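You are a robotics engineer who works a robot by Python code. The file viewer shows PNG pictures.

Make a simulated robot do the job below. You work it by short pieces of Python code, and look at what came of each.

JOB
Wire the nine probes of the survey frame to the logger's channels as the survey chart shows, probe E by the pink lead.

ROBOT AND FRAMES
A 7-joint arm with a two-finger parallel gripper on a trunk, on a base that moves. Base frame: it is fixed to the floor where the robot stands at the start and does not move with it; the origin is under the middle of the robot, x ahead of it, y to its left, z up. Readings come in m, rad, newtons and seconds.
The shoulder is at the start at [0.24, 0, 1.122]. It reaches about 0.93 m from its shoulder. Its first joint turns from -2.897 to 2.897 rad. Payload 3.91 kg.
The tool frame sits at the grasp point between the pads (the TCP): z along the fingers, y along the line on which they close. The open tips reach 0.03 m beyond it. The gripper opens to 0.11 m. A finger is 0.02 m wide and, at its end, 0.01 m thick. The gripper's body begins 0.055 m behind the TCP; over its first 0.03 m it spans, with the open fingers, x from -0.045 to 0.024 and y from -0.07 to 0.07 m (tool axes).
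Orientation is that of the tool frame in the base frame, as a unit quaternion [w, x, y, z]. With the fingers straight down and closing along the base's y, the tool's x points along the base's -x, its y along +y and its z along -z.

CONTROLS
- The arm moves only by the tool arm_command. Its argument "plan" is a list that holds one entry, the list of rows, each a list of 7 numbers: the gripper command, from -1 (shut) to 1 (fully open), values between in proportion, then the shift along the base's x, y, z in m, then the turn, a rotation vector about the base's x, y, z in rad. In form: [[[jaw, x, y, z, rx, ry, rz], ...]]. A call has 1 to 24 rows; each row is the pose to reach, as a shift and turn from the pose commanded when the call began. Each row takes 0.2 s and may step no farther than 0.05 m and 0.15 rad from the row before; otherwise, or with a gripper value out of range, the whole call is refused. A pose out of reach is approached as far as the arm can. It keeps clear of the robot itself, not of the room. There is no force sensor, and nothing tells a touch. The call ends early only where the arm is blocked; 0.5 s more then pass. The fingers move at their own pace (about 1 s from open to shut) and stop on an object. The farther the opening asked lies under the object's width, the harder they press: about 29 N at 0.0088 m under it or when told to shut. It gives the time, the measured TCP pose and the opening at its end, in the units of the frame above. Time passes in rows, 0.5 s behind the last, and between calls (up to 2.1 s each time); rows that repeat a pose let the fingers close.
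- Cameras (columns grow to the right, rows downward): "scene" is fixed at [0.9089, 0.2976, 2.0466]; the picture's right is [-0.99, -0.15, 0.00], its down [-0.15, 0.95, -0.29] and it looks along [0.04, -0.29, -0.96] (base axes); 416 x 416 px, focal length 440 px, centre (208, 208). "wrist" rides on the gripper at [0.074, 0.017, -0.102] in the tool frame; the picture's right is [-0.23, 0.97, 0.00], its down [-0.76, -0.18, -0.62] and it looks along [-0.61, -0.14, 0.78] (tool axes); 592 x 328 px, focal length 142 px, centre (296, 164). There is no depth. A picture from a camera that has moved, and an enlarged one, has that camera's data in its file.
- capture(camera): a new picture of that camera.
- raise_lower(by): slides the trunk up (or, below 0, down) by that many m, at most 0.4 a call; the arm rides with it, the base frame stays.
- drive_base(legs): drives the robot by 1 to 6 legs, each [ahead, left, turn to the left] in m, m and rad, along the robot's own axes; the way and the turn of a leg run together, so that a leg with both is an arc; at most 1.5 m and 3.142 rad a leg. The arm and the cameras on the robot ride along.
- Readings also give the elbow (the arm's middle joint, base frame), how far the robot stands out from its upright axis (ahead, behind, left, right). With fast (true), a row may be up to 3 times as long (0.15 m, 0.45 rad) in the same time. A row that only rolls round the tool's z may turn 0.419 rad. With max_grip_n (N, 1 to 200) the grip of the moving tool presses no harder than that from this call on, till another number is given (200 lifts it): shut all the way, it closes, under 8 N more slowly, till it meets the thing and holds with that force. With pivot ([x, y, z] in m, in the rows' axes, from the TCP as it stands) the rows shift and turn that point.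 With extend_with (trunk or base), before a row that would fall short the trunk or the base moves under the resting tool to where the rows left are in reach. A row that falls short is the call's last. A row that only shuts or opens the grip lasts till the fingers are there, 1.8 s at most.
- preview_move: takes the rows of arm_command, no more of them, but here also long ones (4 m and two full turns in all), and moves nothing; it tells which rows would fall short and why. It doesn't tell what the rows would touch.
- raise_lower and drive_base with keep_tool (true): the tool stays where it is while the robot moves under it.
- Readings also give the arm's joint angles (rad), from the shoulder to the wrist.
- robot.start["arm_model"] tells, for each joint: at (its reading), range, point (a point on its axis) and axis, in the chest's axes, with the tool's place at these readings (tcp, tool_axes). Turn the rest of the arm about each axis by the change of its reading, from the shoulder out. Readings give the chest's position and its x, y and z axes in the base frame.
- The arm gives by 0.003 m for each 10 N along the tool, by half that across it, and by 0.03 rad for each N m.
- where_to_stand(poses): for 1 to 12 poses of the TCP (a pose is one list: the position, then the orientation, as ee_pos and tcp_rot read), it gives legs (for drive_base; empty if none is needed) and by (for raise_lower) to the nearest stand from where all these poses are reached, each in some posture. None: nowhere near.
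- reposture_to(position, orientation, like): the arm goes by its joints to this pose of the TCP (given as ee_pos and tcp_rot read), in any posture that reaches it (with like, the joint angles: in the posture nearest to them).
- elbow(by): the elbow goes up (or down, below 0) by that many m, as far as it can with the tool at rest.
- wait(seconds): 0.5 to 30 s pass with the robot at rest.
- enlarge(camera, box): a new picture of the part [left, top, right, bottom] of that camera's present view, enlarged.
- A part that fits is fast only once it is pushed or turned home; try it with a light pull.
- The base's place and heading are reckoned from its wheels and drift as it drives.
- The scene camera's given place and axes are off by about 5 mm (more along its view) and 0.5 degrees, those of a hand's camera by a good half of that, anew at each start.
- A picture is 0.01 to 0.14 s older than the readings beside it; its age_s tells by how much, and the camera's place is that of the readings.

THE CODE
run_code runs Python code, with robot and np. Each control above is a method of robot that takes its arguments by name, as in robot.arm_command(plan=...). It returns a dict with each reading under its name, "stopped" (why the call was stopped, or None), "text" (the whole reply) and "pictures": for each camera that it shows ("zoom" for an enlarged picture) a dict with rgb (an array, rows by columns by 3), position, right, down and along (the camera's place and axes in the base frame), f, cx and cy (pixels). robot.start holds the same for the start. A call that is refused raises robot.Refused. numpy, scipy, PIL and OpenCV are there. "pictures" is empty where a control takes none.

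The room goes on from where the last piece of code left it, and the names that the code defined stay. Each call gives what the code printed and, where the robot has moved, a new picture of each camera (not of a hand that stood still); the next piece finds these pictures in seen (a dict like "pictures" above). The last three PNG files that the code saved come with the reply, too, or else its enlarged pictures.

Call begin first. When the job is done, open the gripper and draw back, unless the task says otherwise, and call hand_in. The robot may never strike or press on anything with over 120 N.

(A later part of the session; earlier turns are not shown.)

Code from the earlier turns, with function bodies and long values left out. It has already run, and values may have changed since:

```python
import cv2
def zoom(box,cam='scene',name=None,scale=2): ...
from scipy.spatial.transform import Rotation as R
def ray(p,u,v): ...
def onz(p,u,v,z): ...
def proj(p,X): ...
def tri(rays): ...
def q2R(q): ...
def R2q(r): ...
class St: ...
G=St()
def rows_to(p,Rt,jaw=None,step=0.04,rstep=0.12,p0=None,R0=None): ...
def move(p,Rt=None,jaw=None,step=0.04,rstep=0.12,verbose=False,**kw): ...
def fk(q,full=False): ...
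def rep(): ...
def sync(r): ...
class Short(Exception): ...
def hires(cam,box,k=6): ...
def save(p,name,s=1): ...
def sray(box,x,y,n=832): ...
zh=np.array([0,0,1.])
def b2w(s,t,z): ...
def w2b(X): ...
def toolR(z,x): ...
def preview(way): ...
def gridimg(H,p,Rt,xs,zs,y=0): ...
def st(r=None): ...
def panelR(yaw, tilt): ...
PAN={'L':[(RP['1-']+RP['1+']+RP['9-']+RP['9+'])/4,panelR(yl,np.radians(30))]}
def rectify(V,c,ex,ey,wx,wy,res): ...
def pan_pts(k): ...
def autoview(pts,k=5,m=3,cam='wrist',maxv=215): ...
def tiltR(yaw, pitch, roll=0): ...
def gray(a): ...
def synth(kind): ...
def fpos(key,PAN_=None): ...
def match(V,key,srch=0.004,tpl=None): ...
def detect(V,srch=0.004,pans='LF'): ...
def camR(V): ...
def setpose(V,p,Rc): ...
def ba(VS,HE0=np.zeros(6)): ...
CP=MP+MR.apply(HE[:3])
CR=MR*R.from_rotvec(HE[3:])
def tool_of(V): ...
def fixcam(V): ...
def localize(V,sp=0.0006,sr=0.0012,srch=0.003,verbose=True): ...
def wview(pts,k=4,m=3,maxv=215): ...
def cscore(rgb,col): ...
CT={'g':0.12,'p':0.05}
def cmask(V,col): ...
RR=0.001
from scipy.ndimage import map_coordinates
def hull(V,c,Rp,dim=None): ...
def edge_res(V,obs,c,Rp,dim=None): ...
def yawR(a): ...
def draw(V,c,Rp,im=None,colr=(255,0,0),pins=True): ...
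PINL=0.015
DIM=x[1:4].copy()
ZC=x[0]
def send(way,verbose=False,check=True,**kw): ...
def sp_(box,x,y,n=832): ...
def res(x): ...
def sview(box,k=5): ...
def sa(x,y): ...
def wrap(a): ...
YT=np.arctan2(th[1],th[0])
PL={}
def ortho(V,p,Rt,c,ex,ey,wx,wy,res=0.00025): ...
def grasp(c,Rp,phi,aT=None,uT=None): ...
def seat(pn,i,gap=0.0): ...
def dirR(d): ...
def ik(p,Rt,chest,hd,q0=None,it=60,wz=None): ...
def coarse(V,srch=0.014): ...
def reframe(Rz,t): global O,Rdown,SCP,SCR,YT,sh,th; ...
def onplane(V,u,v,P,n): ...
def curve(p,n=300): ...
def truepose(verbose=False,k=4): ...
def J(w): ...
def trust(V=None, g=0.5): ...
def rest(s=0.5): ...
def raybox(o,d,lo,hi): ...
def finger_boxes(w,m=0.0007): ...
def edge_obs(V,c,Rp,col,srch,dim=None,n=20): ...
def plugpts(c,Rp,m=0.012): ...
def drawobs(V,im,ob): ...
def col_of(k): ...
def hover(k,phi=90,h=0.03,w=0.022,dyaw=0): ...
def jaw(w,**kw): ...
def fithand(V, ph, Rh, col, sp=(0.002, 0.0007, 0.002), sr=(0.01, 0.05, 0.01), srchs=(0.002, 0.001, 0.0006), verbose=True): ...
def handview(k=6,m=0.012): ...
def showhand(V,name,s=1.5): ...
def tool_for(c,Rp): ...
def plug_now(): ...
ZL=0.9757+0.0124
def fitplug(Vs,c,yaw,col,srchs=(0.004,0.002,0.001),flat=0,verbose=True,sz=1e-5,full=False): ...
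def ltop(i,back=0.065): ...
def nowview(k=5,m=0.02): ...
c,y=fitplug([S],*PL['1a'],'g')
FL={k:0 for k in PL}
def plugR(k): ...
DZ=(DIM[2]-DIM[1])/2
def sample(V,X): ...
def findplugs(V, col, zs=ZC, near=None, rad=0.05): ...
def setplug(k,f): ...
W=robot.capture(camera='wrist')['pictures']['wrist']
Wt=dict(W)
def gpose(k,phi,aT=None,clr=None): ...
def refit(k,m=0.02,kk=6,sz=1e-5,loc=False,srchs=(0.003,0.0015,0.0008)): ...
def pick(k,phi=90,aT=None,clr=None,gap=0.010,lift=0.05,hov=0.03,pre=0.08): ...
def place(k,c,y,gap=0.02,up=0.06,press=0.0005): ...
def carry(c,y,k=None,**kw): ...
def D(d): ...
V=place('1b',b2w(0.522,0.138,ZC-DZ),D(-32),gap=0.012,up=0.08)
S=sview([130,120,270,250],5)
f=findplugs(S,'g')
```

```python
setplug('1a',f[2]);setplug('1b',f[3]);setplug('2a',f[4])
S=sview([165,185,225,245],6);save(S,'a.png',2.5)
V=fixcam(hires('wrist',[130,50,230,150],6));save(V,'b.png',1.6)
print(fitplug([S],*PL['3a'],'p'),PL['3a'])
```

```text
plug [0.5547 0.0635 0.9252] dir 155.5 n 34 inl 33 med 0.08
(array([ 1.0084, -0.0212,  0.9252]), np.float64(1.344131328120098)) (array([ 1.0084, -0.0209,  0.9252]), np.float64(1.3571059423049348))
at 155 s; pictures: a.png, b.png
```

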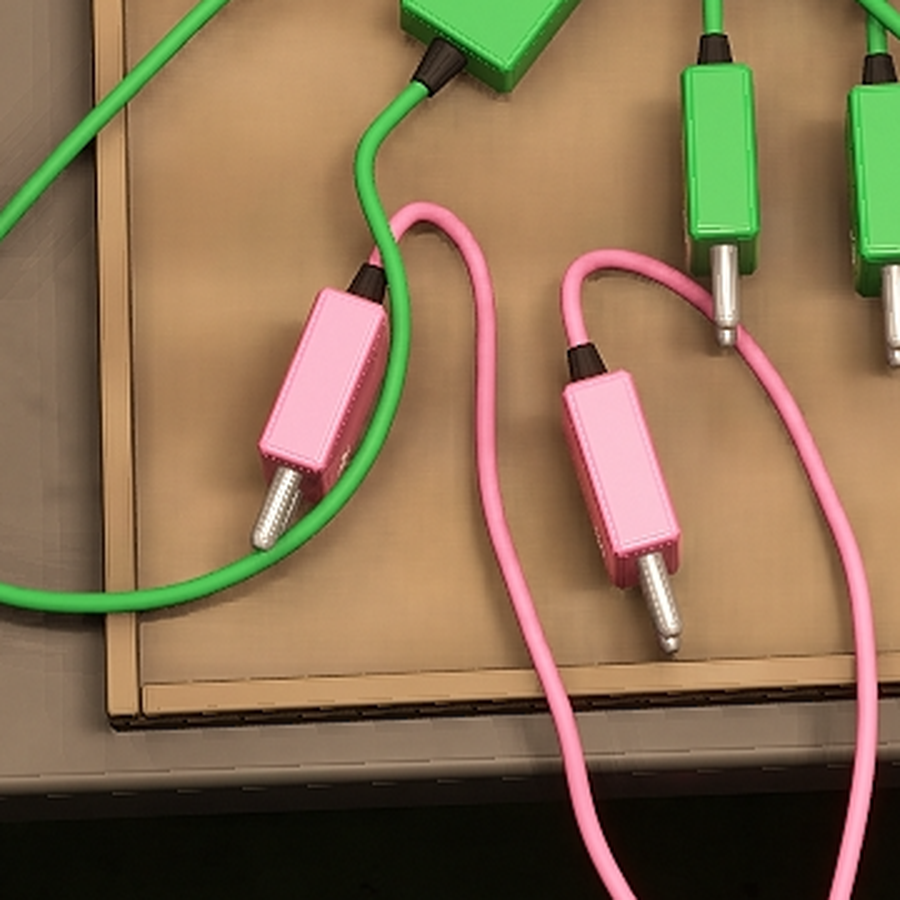

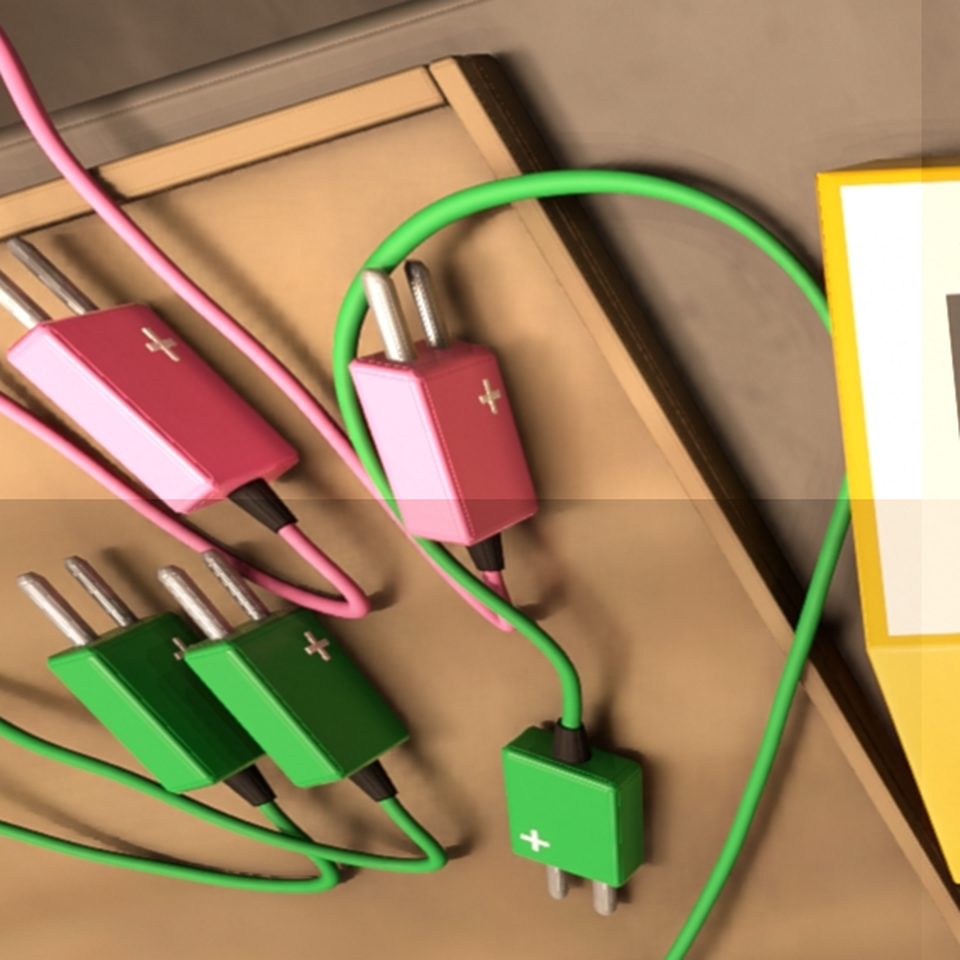

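```python
def boxpts(lo,hi,d=0.005):
    g=[np.linspace(a,b,max(2,int(np.ceil((b-a)/d))+1)) for a,b in zip(lo,hi)]
    P=np.stack(np.meshgrid(*g,indexing='ij'),-1).reshape(-1,3)
    return P[(np.isclose(P,lo)|np.isclose(P,hi)).any(1)]
def handpts(w):
    H={}
    H['finger']=np.vstack([boxpts([-0.0103,min(s*w/2,s*(w/2+t)),z0],[0.0103,max(s*w/2,s*(w/2+t)),z1],0.003) for s in(-1,1) for z0,z1,t in[(0,0.03,0.0102),(-0.055,0,0.017)]])
    H['body']=np.vstack([boxpts([-0.025,-0.054,-0.105],[0.025,0.054,-0.055]),boxpts([-0.045,-0.03,-0.097],[-0.024,0.03,-0.059])])
    a=np.linspace(0,2*np.pi,36,endpoint=False)
    H['flange']=np.array([[r_*np.cos(t),r_*np.sin(t),z] for z,r_ in[(-0.105,0.033),(-0.115,0.034),(-0.125,0.036),(-0.135,0.036),(-0.145,0.037),(-0.155,0.036),(-0.17,0.036),(-0.185,0.045),(-0.205,0.05),(-0.225,0.045)] for t in a])
    H['cam']=np.vstack([CP+CR.apply(boxpts([-0.0125,-0.0125,-0.027],[0.0125,0.0125,0.0])),np.linspace([0.033,0.008,-0.126],[0.07,0.016,-0.117],8)])
    return H
def prism(P,c,Rp,poly,hl):
    b=np.cross(zh,Rp[:,0]);Y=P-c;e=abs(Y@Rp[:,0])-hl;q=np.stack([Y@b,Y[:,2]],-1);poly=np.array(poly)
    dmin=np.full(len(P),np.inf);ins=np.full(len(P),-np.inf)
    for a_,b_ in zip(poly,np.roll(poly,-1,0)):
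        d=b_-a_;t=np.clip((q-a_)@d/(d@d),0,1);dmin=np.minimum(dmin,np.linalg.norm(q-a_-t[:,None]*d,axis=1));n=np.array([d[1],-d[0]])/np.linalg.norm(d);ins=np.maximum(ins,(q-a_)@n)
    d2=np.where(ins<0,ins,dmin);return np.hypot(np.maximum(d2,0),np.maximum(e,0))+np.minimum(np.maximum(d2,e),0)
def sdbox(Y,h): q=abs(Y)-h;return np.linalg.norm(np.maximum(q,0),axis=1)+np.minimum(q.max(1),0)
def sdseg(P,a,b): d=b-a;t=np.clip((P-a)@d/(d@d),0,1);return np.linalg.norm(P-a-t[:,None]*d,axis=1)
SEAT={}
def obst(P,skip=()):
    o={};B=w2b(P)
    o['logger']=prism(P,*PAN['L'],[(-0.030,-0.06),(0.09,-0.06),(0.09,0.0235),(0.0407,0.0235),(-0.030,-0.0173)],0.15)
    o['fpanel']=prism(P,*PAN['F'],[(-0.030,-0.06),(0.047,-0.06),(0.047,0.0235),(0.0407,0.0235),(-0.030,-0.0173)],0.15)
    c,Rp=PAN['F'];e=Rp[:,0];b=np.cross(zh,e);cs=lambda x,y,z: c+x*e+y*b+z*zh
    o['frame']=np.min([sdseg(P,cs(-.13,.06,.151),cs(.13,.06,.151))-0.0045]+[sdseg(P,cs(s*.13,.06,-.04),cs(s*.13,.06,.151))-0.0045 for s in(-1,1)]+[sdseg(P,cs(s*.13,.06,.151),cs(s*.13,.18,.151))-0.0045 for s in(-1,1)]
        +[sdbox((P-cs(s*.13,.06,.151))@np.array([e,b,zh]).T,0.008) for s in(-1,1)],0)
    o['tray']=sdbox(B-[0.303,0.143,0.8127],[0.29,0.143,0.1]);o['bench']=sdbox(B-[0.47,0.24,0.807],[0.49,0.25,0.1])
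    o['rim']=np.min([sdseg(B,np.array(a_),np.array(b_))-0.003 for a_,b_ in[((.592,.01,.9145),(.588,.284,.9145)),((.592,.01,.9145),(.018,.001,.9145)),((.588,.284,.9145),(.013,.274,.9145)),((.018,.001,.9145),(.013,.274,.9145))]],0)
    o['chart']=np.maximum(np.maximum((0.303-B[:,1])*0.91+(B[:,2]-0.907)*0.41,B[:,0]-0.44),B[:,2]-1.18)
    for k in PL:
        if k in skip: continue
        if k in SEAT: c_,Rk=seat(*SEAT[k])
        else: c_,Rk=PL[k][0],plugR(k)
        Y=Rk.inv().apply(P-c_);o[k]=np.minimum(sdbox(Y,np.array([0.0165,0.00635,0.0125])),sdbox(Y-[0.002,0,0],np.array([0.03,0.003,0.004])))
    return o
def clear(p,Rt,w,skip=(),n=4,pr=True):
    out=[]
    for nm,P in handpts(w).items():
        for k,d in obst(p+Rt.apply(P),skip).items(): out.append((float(d.min()),nm,k))
    out.sort()
    if pr: print('  clear',[(round(d*1000,1),a,b) for d,a,b in out[:n]])
    return out
PL['9b']=(PL['9a'][0]+0.032*yawR(PL['9a'][1]).apply([0,-1,0]),PL['9a'][1]);FL['9b']=0
for phi in(34,36,38): clear(*gpose('1a',phi),0.0225,('1a',))
for phi in(34,36,38):
    for g in(0,0.01,0.02,0.04): print(phi,g,end='');clear(*grasp(*seat('F',0,g),phi),0.018,n=3)
```

```text
clear [(-9.2, 'cam', 'logger'), (4.4, 'finger', 'tray'), (10.1, 'finger', 'bench'), (13.4, 'finger', '1b')]
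  clear [(-8.8, 'cam', 'logger'), (4.4, 'finger', 'tray'), (10.1, 'finger', 'bench'), (14.1, 'finger', '1b')]
  clear [(-8.4, 'cam', 'logger'), (4.4, 'finger', 'tray'), (10.1, 'finger', 'bench'), (14.9, 'finger', '1b')]
34 0  clear [(4.7, 'finger', 'fpanel'), (6.6, 'body', 'frame'), (10.6, 'flange', 'frame')]
34 0.01  clear [(8.2, 'body', 'frame'), (14.7, 'finger', 'fpanel'), (18.0, 'flange', 'frame')]
34 0.02  clear [(13.1, 'body', 'frame'), (24.6, 'flange', 'frame'), (24.7, 'finger', 'fpanel')]
34 0.04  clear [(23.7, 'body', 'frame'), (38.7, 'flange', 'frame'), (42.7, 'finger', 'logger')]
36 0  clear [(2.6, 'body', 'frame'), (4.7, 'finger', 'fpanel'), (5.7, 'flange', 'frame')]
36 0.01  clear [(5.3, 'body', 'frame'), (13.4, 'flange', 'frame'), (14.7, 'finger', 'fpanel')]
36 0.02  clear [(9.1, 'body', 'frame'), (20.2, 'flange', 'frame'), (24.7, 'finger', 'fpanel')]
36 0.04  clear [(19.7, 'body', 'frame'), (34.2, 'flange', 'frame'), (42.7, 'finger', 'logger')]
38 0  clear [(-1.2, 'body', 'frame'), (0.8, 'flange', 'frame'), (4.7, 'finger', 'fpanel')]
38 0.01  clear [(3.7, 'body', 'frame'), (9.0, 'flange', 'frame'), (14.7, 'finger', 'fpanel')]
38 0.02  clear [(5.2, 'body', 'frame'), (15.4, 'flange', 'frame'), (24.7, 'finger', 'fpanel')]
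38 0.04  clear [(15.9, 'body', 'frame'), (29.8, 'flange', 'frame'), (42.7, 'finger', 'logger')]
at 155 s; pictures: none, as the robot has not moved
```

```python
old=PL['1a']
for d in(-50,-61): PL['1a']=(b2w(0.452,0.232,ZC),D(d));clear(*gpose('1a',34),0.0225,('1a',))
PL['1a']=old
move(b2w(0.62,0.16,1.10),tiltR(-30,0))
V=pick('1a',90,lift=0.012)
V=place('1a',b2w(0.452,0.232,ZC),D(-54),gap=0.03,up=0.08);save(V['im'],'a.png')
p,Rt=gpose('1a',34);clear(p,Rt,0.0225,('1a',))
print(preview(rows_to(p+zh*0.08,Rt)+rows_to(p,Rt,p0=p+zh*0.08,R0=Rt)))
```

```text
clear [(4.0, 'cam', 'rim'), (4.4, 'finger', 'tray'), (8.7, 'cam', 'tray'), (10.1, 'finger', 'bench')]
  clear [(4.4, 'finger', 'tray'), (5.2, 'cam', 'rim'), (9.6, 'cam', 'tray'), (10.1, 'finger', 'bench')]
plug [0.4822 0.2033 0.9251] dir -61.6 n 63 inl 62 med 0.1
  refit d [-0.  -0.4  0. ] -0.9
  width 0.012
plug [0.4574 0.2267 0.9251] dir -47.0 n 61 inl 60 med 0.13
  refit d [ 5.4 -5.3  0. ] 7.0
  clear [(4.1, 'cam', 'rim'), (4.4, 'finger', 'tray'), (8.7, 'cam', 'tray'), (10.1, 'finger', 'bench')]
every row is in reach
at 171 s; pictures: scene, wrist, a.png
```

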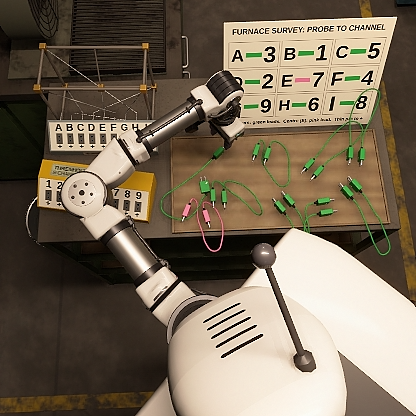

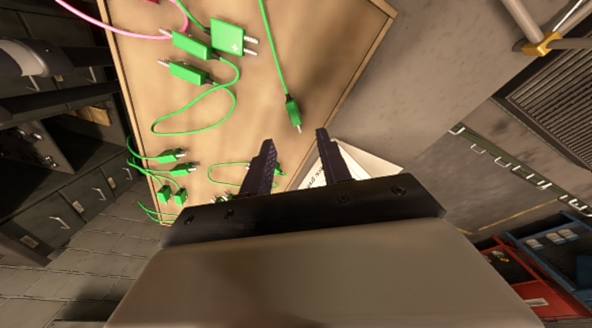

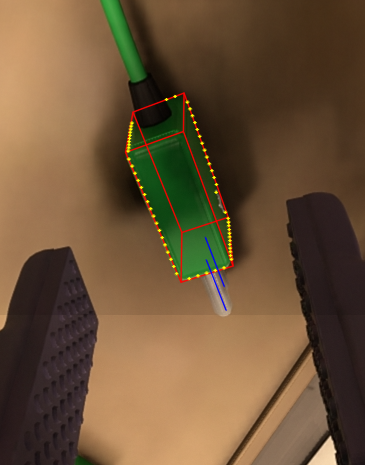

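```python
def armclear(r=None,dz=0):
    r=G.last if r is None else r
    Rb=np.array(r['chest axes']).T;_,_,pts_,_=fk(r['joint angles'],True);pts_=pts_@Rb.T+r['chest position']
    P=np.vstack([np.linspace(pts_[3],pts_[4],6),np.linspace(pts_[4],pts_[5],12)])+zh*dz
    o=obst(P);out=sorted((float(d.min())-0.05,k) for k,d in o.items());print('  arm clear',[(round(d*1000),k) for d,k in out[:3]],'elbow',w2b(r['elbow']))
p,Rt=gpose('1a',34,clr=0.005)
move(p+zh*0.09,Rt,jaw=J(0.0225),verbose=True);trust();armclear();armclear(dz=-0.09)
move(p+zh*0.03,Rt,step=0.025,verbose=True);rest();armclear(dz=-0.03)
V=refit('1a');save(V['im'],'a.png',1.5)
```

```text
err mm [ 1.4 -0.5 -0.5] mrad [-7. -1.  5.] w 0.0227 q [-0.524, 1.187, 1.443, 2.278, -1.272, -0.934, -0.08]
  arm clear [(106, 'logger'), (112, 'bench'), (152, '3a')] elbow [ 0.8393 -0.1468  1.032 ]
  arm clear [(26, 'logger'), (28, 'bench'), (72, '3a')] elbow [ 0.8393 -0.1468  1.032 ]
err mm [-0.6 -0.2  1.3] mrad [ 4. -3.  5.] w 0.0227 q [-0.571, 1.094, 1.58, 2.251, -1.178, -0.883, -0.009]
  arm clear [(32, 'logger'), (46, 'bench'), (74, '3a')] elbow [ 0.8283 -0.1616  1.0011]
plug [0.4557 0.227  0.9251] dir -49.4 n 50 inl 50 med 0.11
  refit d [-1.7  0.4 -0. ] -2.5
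at 174 s; pictures: scene, wrist, a.png
```

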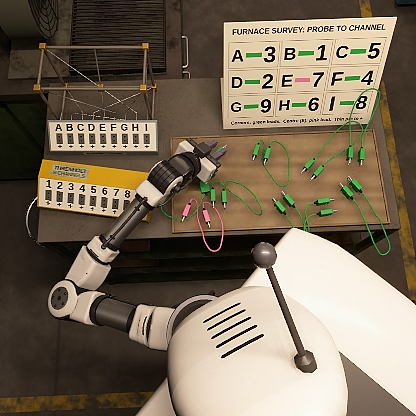

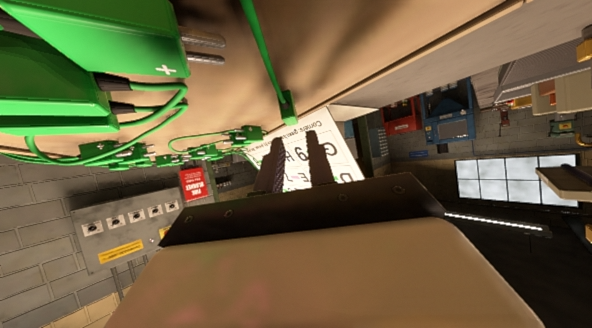

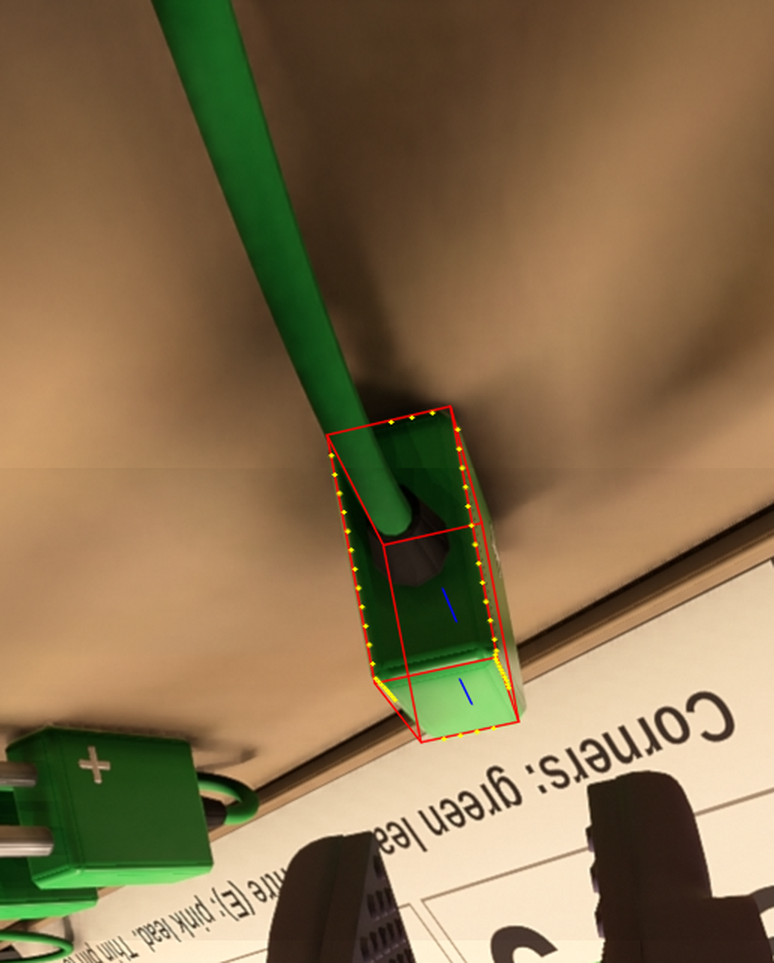

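```python
r=robot.elbow(by=0.12);G.last=r;armclear(dz=-0.03);print(r['joint angles'],np.array(r['ee_pos'])-G.p)
PL['1a']=(b2w(0.4568,0.2268,ZC),D(-47.5))
p,Rt=gpose('1a',34,clr=0.005);clear(p,Rt,0.0225,('1a',))
move(p+zh*0.012,Rt,step=0.01,verbose=True);rest();Va=wview(plugpts(PL['1a'][0],plugR('1a'),0.015),6);trust(Va,0.8);armclear(dz=-0.012)
save(draw(Va,PL['1a'][0],plugR('1a')),'a.png',1.3)
move(p,Rt,step=0.004,verbose=True);rest()
Vb=wview(plugpts(PL['1a'][0],plugR('1a'),0.015),6);save(draw(Vb,PL['1a'][0],plugR('1a')),'b.png',1.3);armclear()
```

```text
arm clear [(42, 'logger'), (78, '3a'), (90, 'rim')] elbow [ 0.858  -0.1443  1.1173]
[-0.538, 1.449, 1.742, 2.251, -1.196, -0.552, -0.211] [-0.0002  0.      0.0012]
  clear [(5.0, 'cam', 'rim'), (5.4, 'finger', 'tray'), (9.7, 'cam', 'tray'), (11.1, 'finger', 'bench')]
err mm [ 1.1 -0.2 -0.8] mrad [-3. -0. -1.] w 0.0227 q [-0.538, 1.422, 1.784, 2.227, -1.189, -0.52, -0.161]
  arm clear [(39, 'logger'), (78, '3a'), (89, 'rim')] elbow [ 0.8567 -0.1449  1.104 ]
err mm [-0.7 -1.   1. ] mrad [-1.  1. -2.] w 0.0227 q [-0.541, 1.4, 1.805, 2.224, -1.157, -0.52, -0.162]
  arm clear [(41, 'logger'), (78, '3a'), (90, 'rim')] elbow [ 0.86   -0.146   1.0977]
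at 178 s; pictures: scene, wrist, a.png, b.png
```

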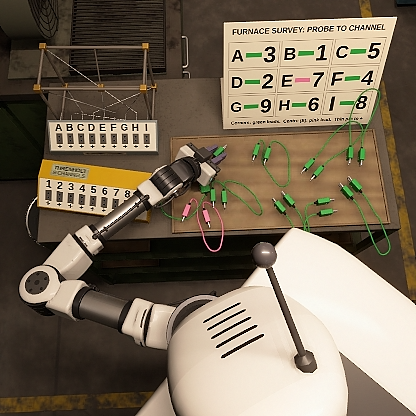

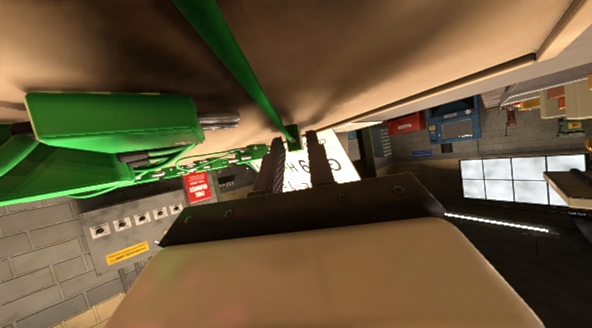

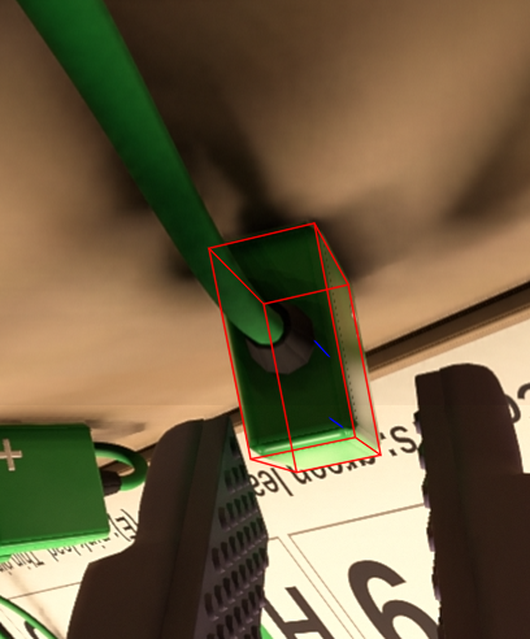

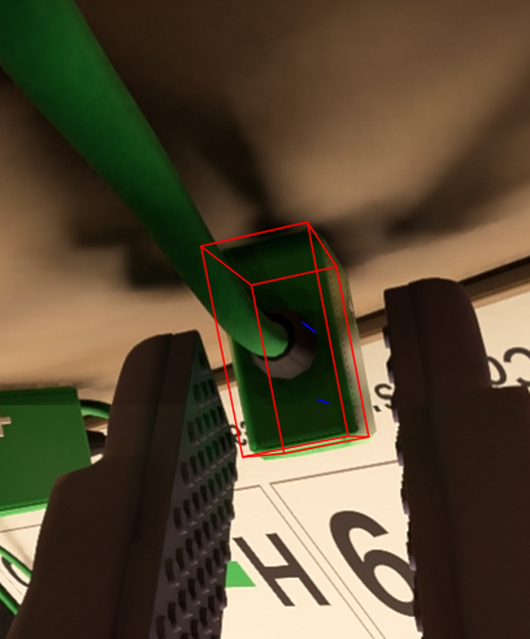

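```python
jaw(0);rest();print(G.last['width'])
def snap_hand(k):
    # plug pose in the tool frame, squared to the pads
    Rt=R.from_rotvec(0.5*(q2R(G.last['tcp_rot'])*G.R.inv()).as_rotvec())*G.R
    hp=Rt.inv().apply(PL[k][0]-G.p);hp[1]=0
    up=Rt.inv().apply(zh);up[1]=0;up/=np.linalg.norm(up);l=np.array([0,1.,0])*np.sign(Rt.apply([0,1,0])@yawR(PL[k][1]).apply([0,1,0]));a=np.cross(l,up)
    G.hp=hp;G.hR=R.from_matrix(np.array([a,l,up]).T)*R.from_rotvec([FL[k]*np.pi/2,0,0]);G.k=k
snap_hand('1a');print(G.hp,np.degrees(np.arccos(G.hR.apply([1,0,0])[2])))
def toolview(box=(262,108,330,172),k=6):
    V=hires('wrist',box,k);setpose(V,CP,CR);return V
Ha=toolview();move(G.p+zh*0.01,step=0.004);move(G.p+zh*0.04,step=0.02);rest();Hb=toolview()
save(np.hstack([draw(Ha,G.hp,G.hR),draw(Hb,G.hp,G.hR)]),'a.png',1.8)
```

```text
0.0118
[0.0045 0.     0.0261] 33.968191477939634
at 182 s; pictures: scene, wrist, a.png
```

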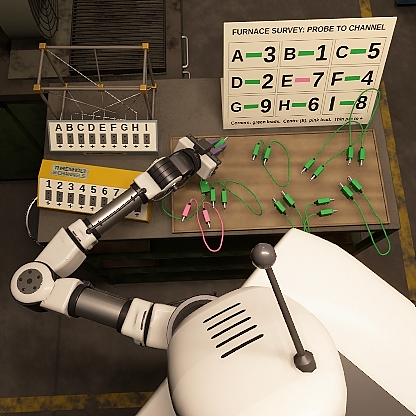

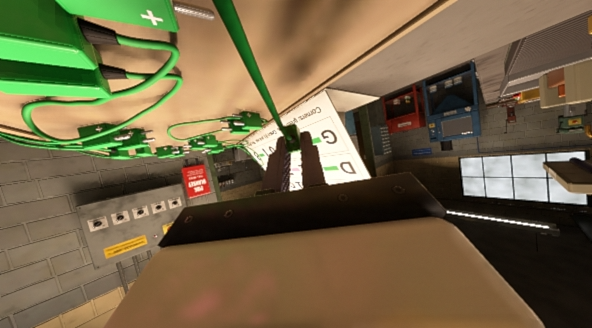

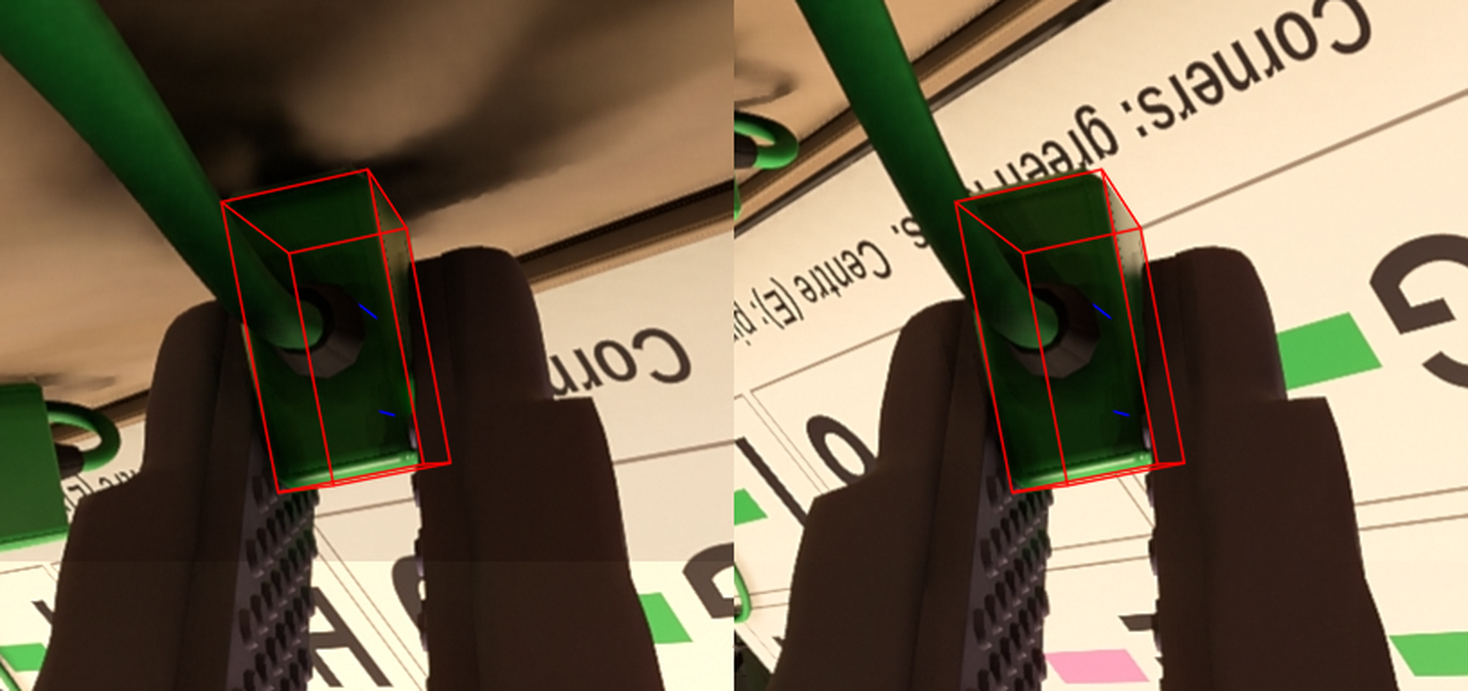

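```python
def pitchR(d,pit): return dirR(d)*R.from_rotvec([0,np.radians(pit),0])
move(*tool_for(b2w(0.48,0.20,1.04),pitchR(-40,25)),step=0.03)
move(*tool_for(b2w(0.56,0.10,1.13),pitchR(-20,45)),step=0.03)
move(*tool_for(b2w(0.64,0.08,1.17),pitchR(-10,45)),step=0.02,verbose=True);rest();armclear()
save(sview([110,110,270,260],5),'a.png',1.2)
save(fixcam(hires('wrist',[100,0,400,200],3)),'b.png',1.2)
```

```text
err mm [ 1.5  0.4 -0. ] mrad [ 1.  4. -1.] w 0.0118 q [-0.768, 1.868, 1.021, 2.164, -2.039, -1.663, -0.559]
  arm clear [(351, 'frame'), (373, 'logger'), (390, 'bench')] elbow [ 0.8611 -0.2318  1.2895]
at 187 s; pictures: scene, wrist, a.png, b.png
```

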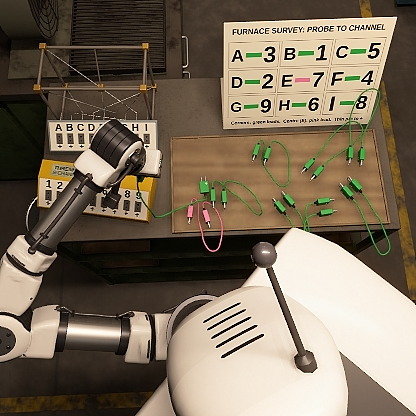

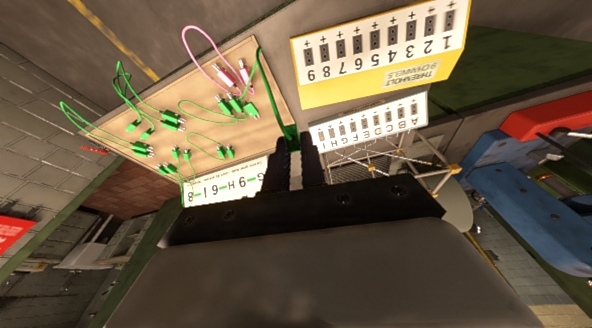

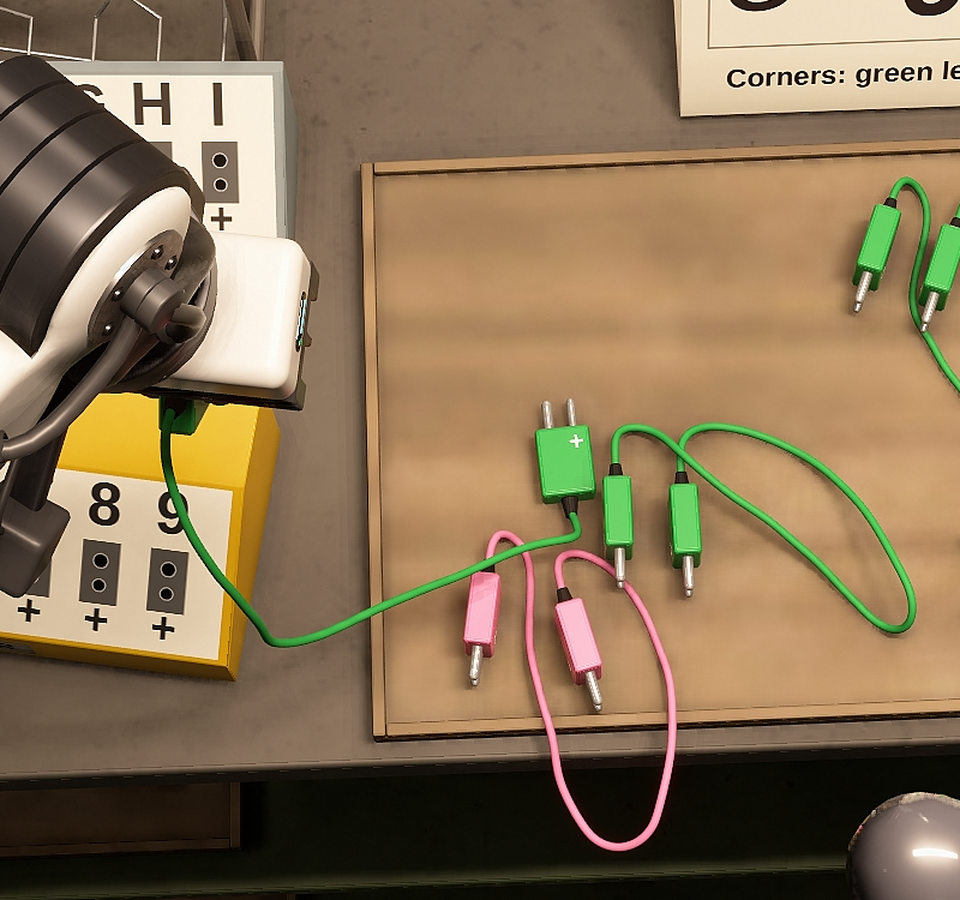

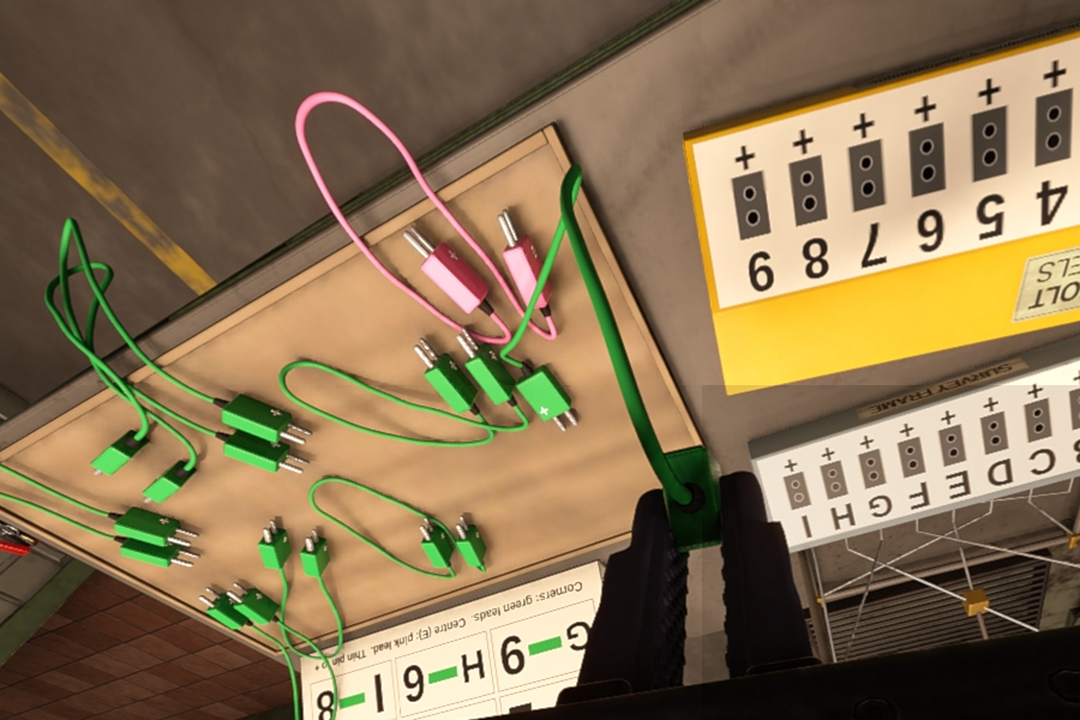

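```python
def pathclear(way,w,skip=()):
    best=min(clear(p,Rt,w,skip,pr=False)[0] for _,p,Rt in way);print('  path clear',round(best[0]*1000,1),best[1:]);return best[0]
def go(p,Rt,step=0.02,skip=None,minc=0.003,**kw):
    way=rows_to(p,Rt,step=step);skip=(G.k,) if skip is None else skip
    if pathclear(way,G.last['width'],skip)<minc: raise Short('clearance')
    return send(way,**kw)
c,Rs=seat('F',0,0.07)
go(*tool_for(b2w(0.74,0.17,1.09),Rs));rest();
go(*tool_for(c,Rs),step=0.012);go(*tool_for(*seat('F',0,0.04)),step=0.012,verbose=True);rest(1)
S=sview([60,110,250,250],5);save(S,'a.png',1.2);f=findplugs(S,'g')
V=fixcam(hires('wrist',[200,70,370,190],6));localize(V);p,Rt=tool_of(V);print(w2b(p)-w2b(G.p))
save(draw(V,p+Rt.apply(G.hp),Rt*G.hR),'b.png',1.2)
```

```text
path clear 109.3 ('finger', 'logger')
  path clear 39.6 ('body', 'frame')
  path clear 22.9 ('body', 'frame')
err mm [ 0.5 -1.3  1.1] mrad [-1.  5.  0.] w 0.0118 q [-0.335, 1.698, 1.58, 1.059, -1.679, -1.693, 0.14]
  found [0.4818 0.1014 0.9251] dir 179 flat 0 inl 61 iou 0.83 [255. 112.]
  found [0.5792 0.1147 0.9191] dir -92 flat -1 inl 64 iou 0.95 [ 67. 142.]
  found [0.4519 0.0959 0.9251] dir 180 flat 0 inl 65 iou 0.83 [251. 100.]
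localize n 14 rms 0.33 corr [-0.4  0.7  0.4  0.   1.   0.2]
[-0.0003 -0.      0.001 ]
at 195 s; pictures: scene, wrist, a.png, b.png
```

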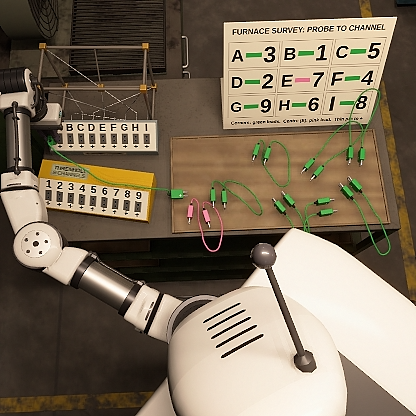

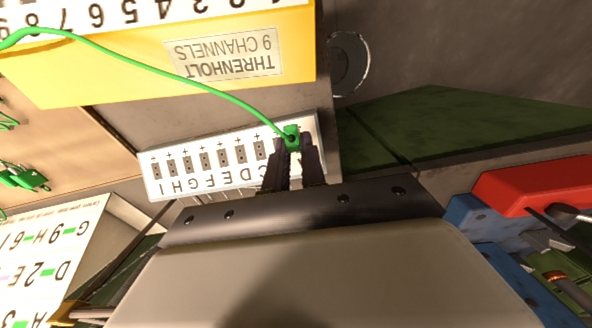

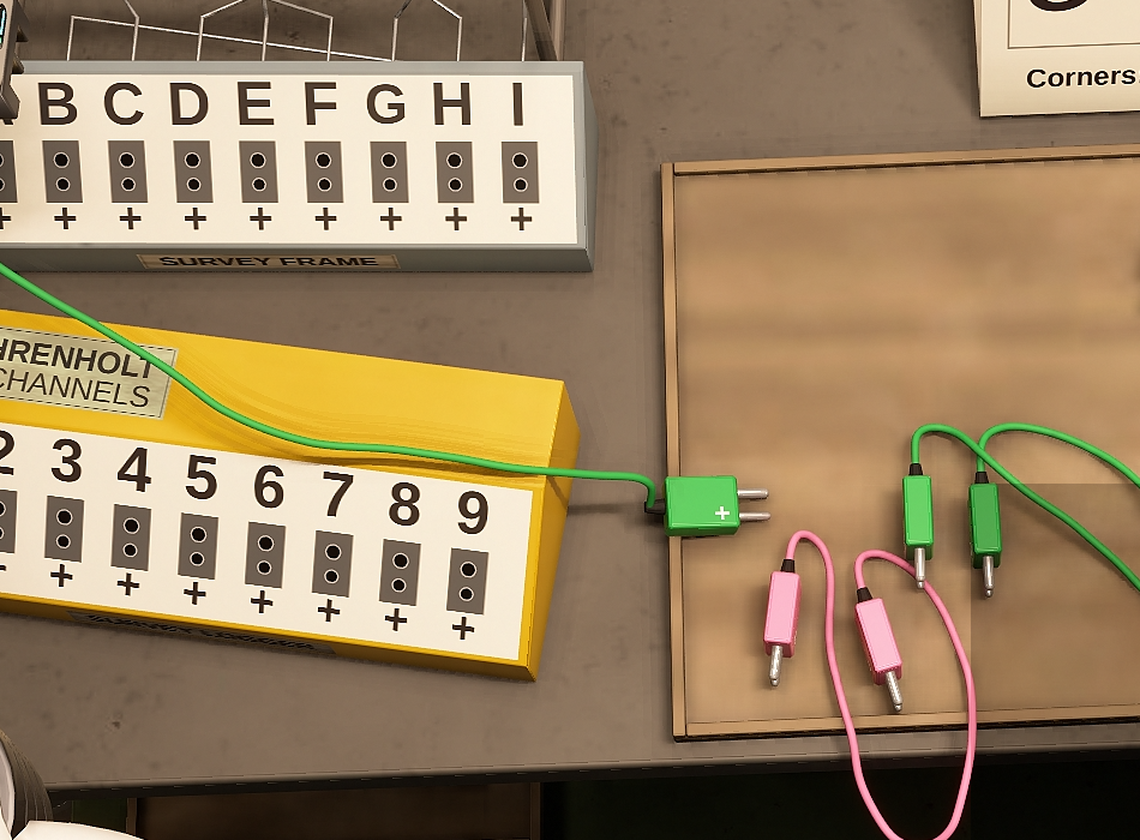

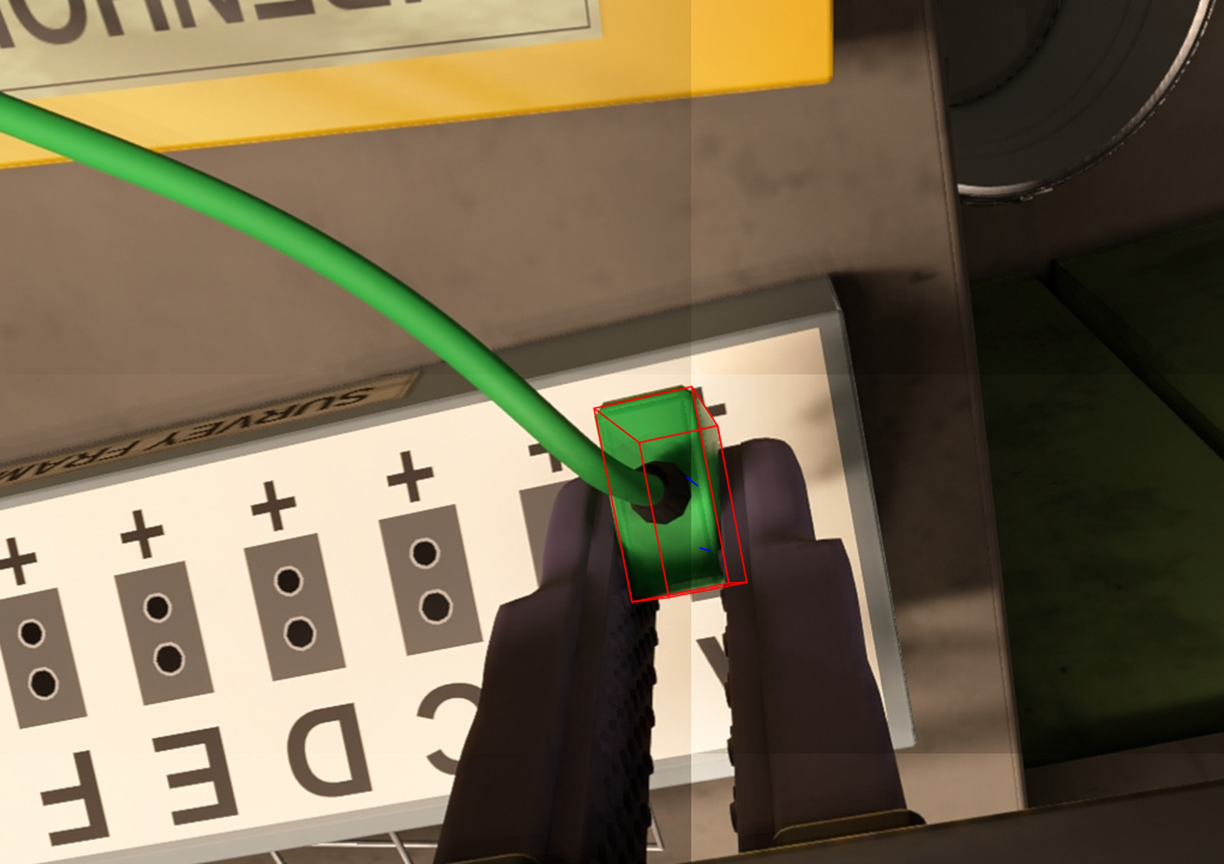

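```python
def rearface(V,hp,hR,res=0.0001,da=0.0005):
    c=hp+hR.apply([-DIM[0]/2+da,0,0]);return rectify(V,c,hR.apply([0,-1,0]),hR.apply([0,0,1]),0.024,0.036,res)
def mark(im,res=0.0001):
    im=np.clip((im/255.)**0.6*255,0,255).astype(np.uint8);h,w=im.shape[:2]
    for s in(-1,1):
        im[int(round(h/2+s*0.0125/res)),::4]=(255,0,0);im[::4,int(round(w/2+s*0.00625/res))]=(255,0,0)
    im[h//2,::8]=(0,255,255);im[::8,w//2]=(0,255,255);return im
Hc=toolview()
save(np.hstack([mark(rearface(H,G.hp,G.hR)) for H in(Ha,Hb,Hc)]),'a.png',2)
```

```text
at 195 s; pictures: a.png
```

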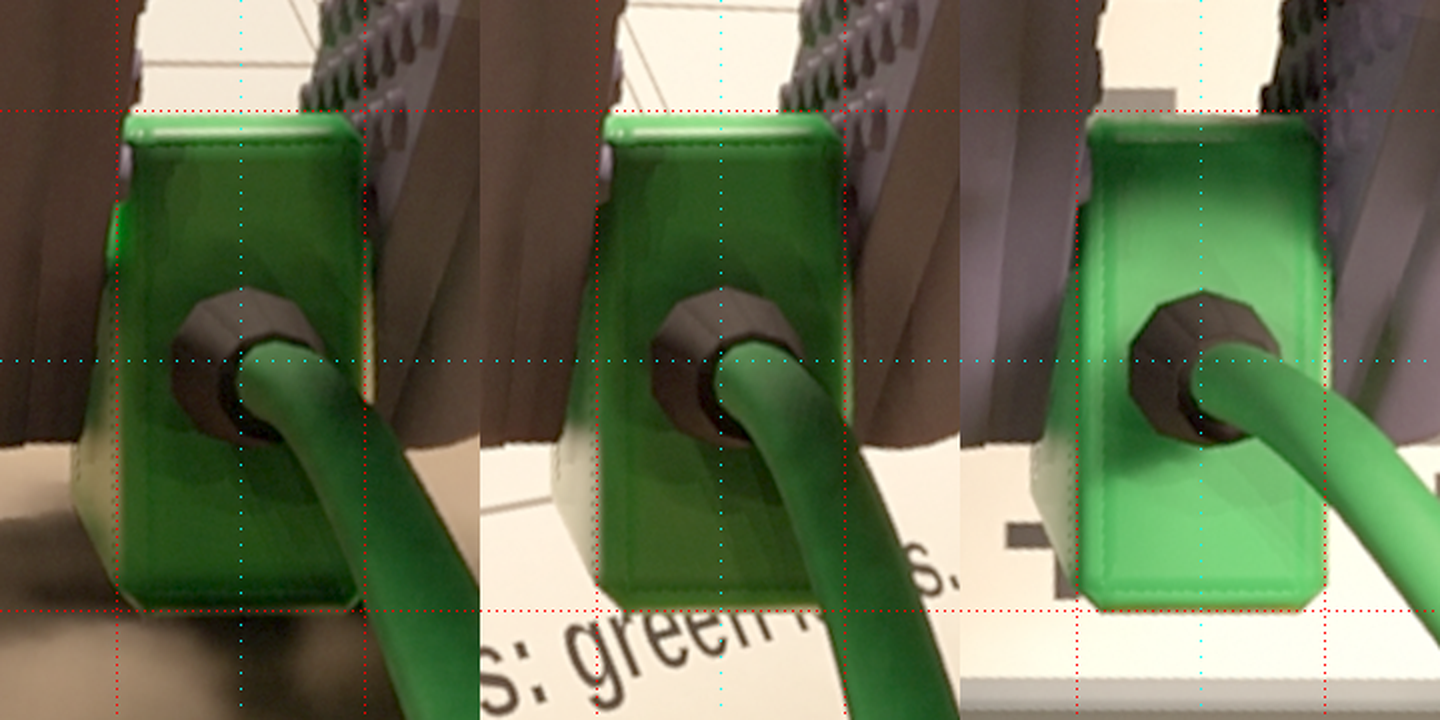

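```python
def panview(pn,i,k=5):
    c,Rp=PAN[pn];x0=(i-4)*0.03;lo=max(x0-0.14,-0.135);hi=min(x0+0.14,0.135)
    V=wview(np.array([c+Rp@[x,y,0] for x in(lo,hi) for y in(-0.03,0.045)]),k,m=2,maxv=200)
    V['n']=localize(V,sp=0.001,sr=0.001,verbose=False);return V
def seaterr(V,pn,i,pr=True):
    p,Rt=tool_of(V);c=p+Rt.apply(G.hp);Rp=Rt*G.hR;c0,R0=seat(pn,i)
    tip=R0.inv().apply(c+Rp.apply([DIM[0]/2+PINL,0,0])-c0);cen=R0.inv().apply(c-c0);rv=np.degrees((R0.inv()*Rp).as_rotvec())
    lag=R0.inv().apply(p-G.p)*1000
    if pr: print('  gap %.2f tip y %.2f u %.2f'%(-cen[0]*1000,tip[1]*1000,tip[2]*1000),'rot',np.round(rv,2),'true-cmd',np.round(lag,2),'n',V.get('n'))
    return -cen[0],tip[1:],rv,lag
def align(pn,i,gap=0.018,tol=0.0003,it=6):
    for _ in range(it):
        move(*tool_for(*seat(pn,i,gap)),step=0.008);rest();V=panview(pn,i)
        if V['n']<6: raise Short('few features')
        g,e,rv,lag=seaterr(V,pn,i)
        if np.linalg.norm(e)<tol and abs(rv).max()<0.4: break
        trust(V,0.8)
    return V
V=panview('F',0);seaterr(V,'F',0);trust(V,1.0)
V=align('F',0);p,Rt=tool_of(V);im=draw(V,p+Rt.apply(G.hp),Rt*G.hR)
for k_,m in V['det'].items(): cv2.circle(im,tuple(np.round(m[0]).astype(int)),3,(255,0,255),-1)
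save(im,'a.png',1.3)
```

```text
gap 41.01 tip y -0.44 u 0.61 rot [-0.16 -0.1  -0.15] true-cmd [-1.04 -0.25  0.52] n 11
  gap 17.09 tip y 0.21 u -0.40 rot [-0.05 -0.01  0.08] true-cmd [ 0.91  0.16 -0.4 ] n 12
  gap 17.99 tip y 0.23 u 0.10 rot [-0.05  0.04  0.1 ] true-cmd [0.02 0.16 0.13] n 12
at 198 s; pictures: scene, wrist, a.png
```

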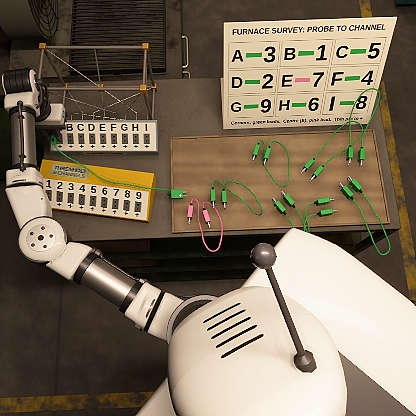

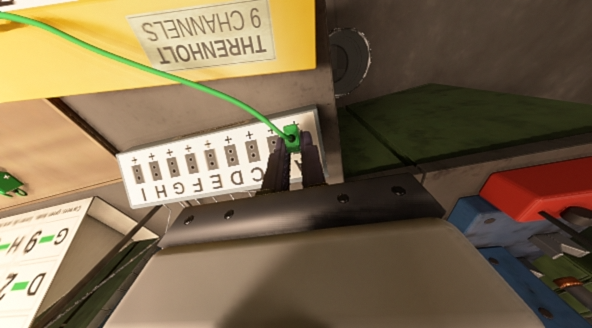

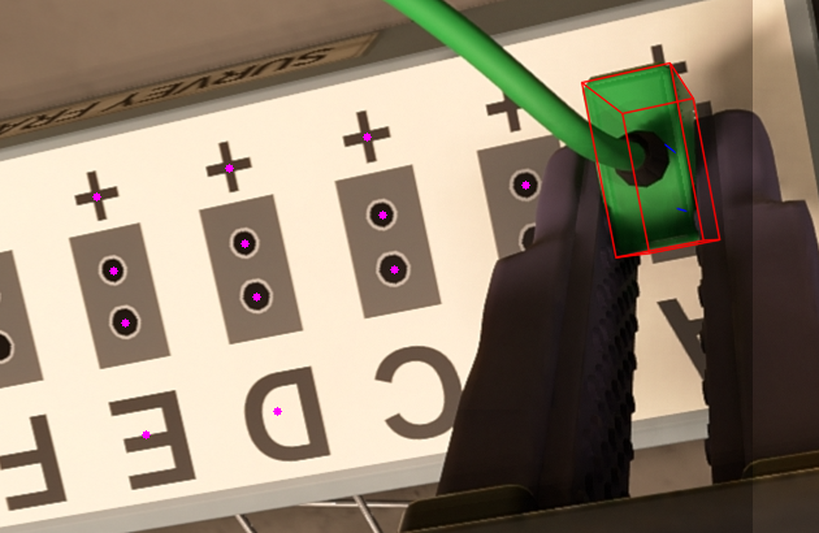

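```python
def adv(pn,i,gap,step=0.002):
    move(*tool_for(*seat(pn,i,gap)),step=step);V=panview(pn,i);print(' cmd',round(gap*1000,1),end='');return V,seaterr(V,pn,i)
for g in(0.014,0.011,0.008,0.005,0.002,0.0):
    V,(gp,e,rv,lag)=adv('F',0,g)
    if gp-g>0.0025: break
Hd=toolview();save(np.hstack([mark(rearface(H,G.hp,G.hR)) for H in(Hc,Hd)]),'a.png',2)
save(sview([30,110,100,180],6),'b.png',2)
```

```text
cmd 14.0  gap 14.16 tip y 0.32 u 0.25 rot [-0.05 -0.05  0.09] true-cmd [-0.17  0.25  0.21] n 12
 cmd 11.0  gap 12.16 tip y -0.06 u 0.29 rot [-0.03 -0.06  0.1 ] true-cmd [-1.18 -0.13  0.24] n 12
 cmd 8.0  gap 9.86 tip y -0.12 u 0.30 rot [-0.02 -0.02  0.1 ] true-cmd [-1.86 -0.2   0.29] n 13
 cmd 5.0  gap 6.29 tip y -0.09 u 0.53 rot [ 0.02 -0.02  0.22] true-cmd [-1.3  -0.29  0.51] n 13
 cmd 2.0  gap 5.48 tip y -0.06 u 0.43 rot [-0.03  0.02  0.02] true-cmd [-3.48 -0.07  0.45] n 14
at 201 s; pictures: scene, wrist, a.png, b.png
```

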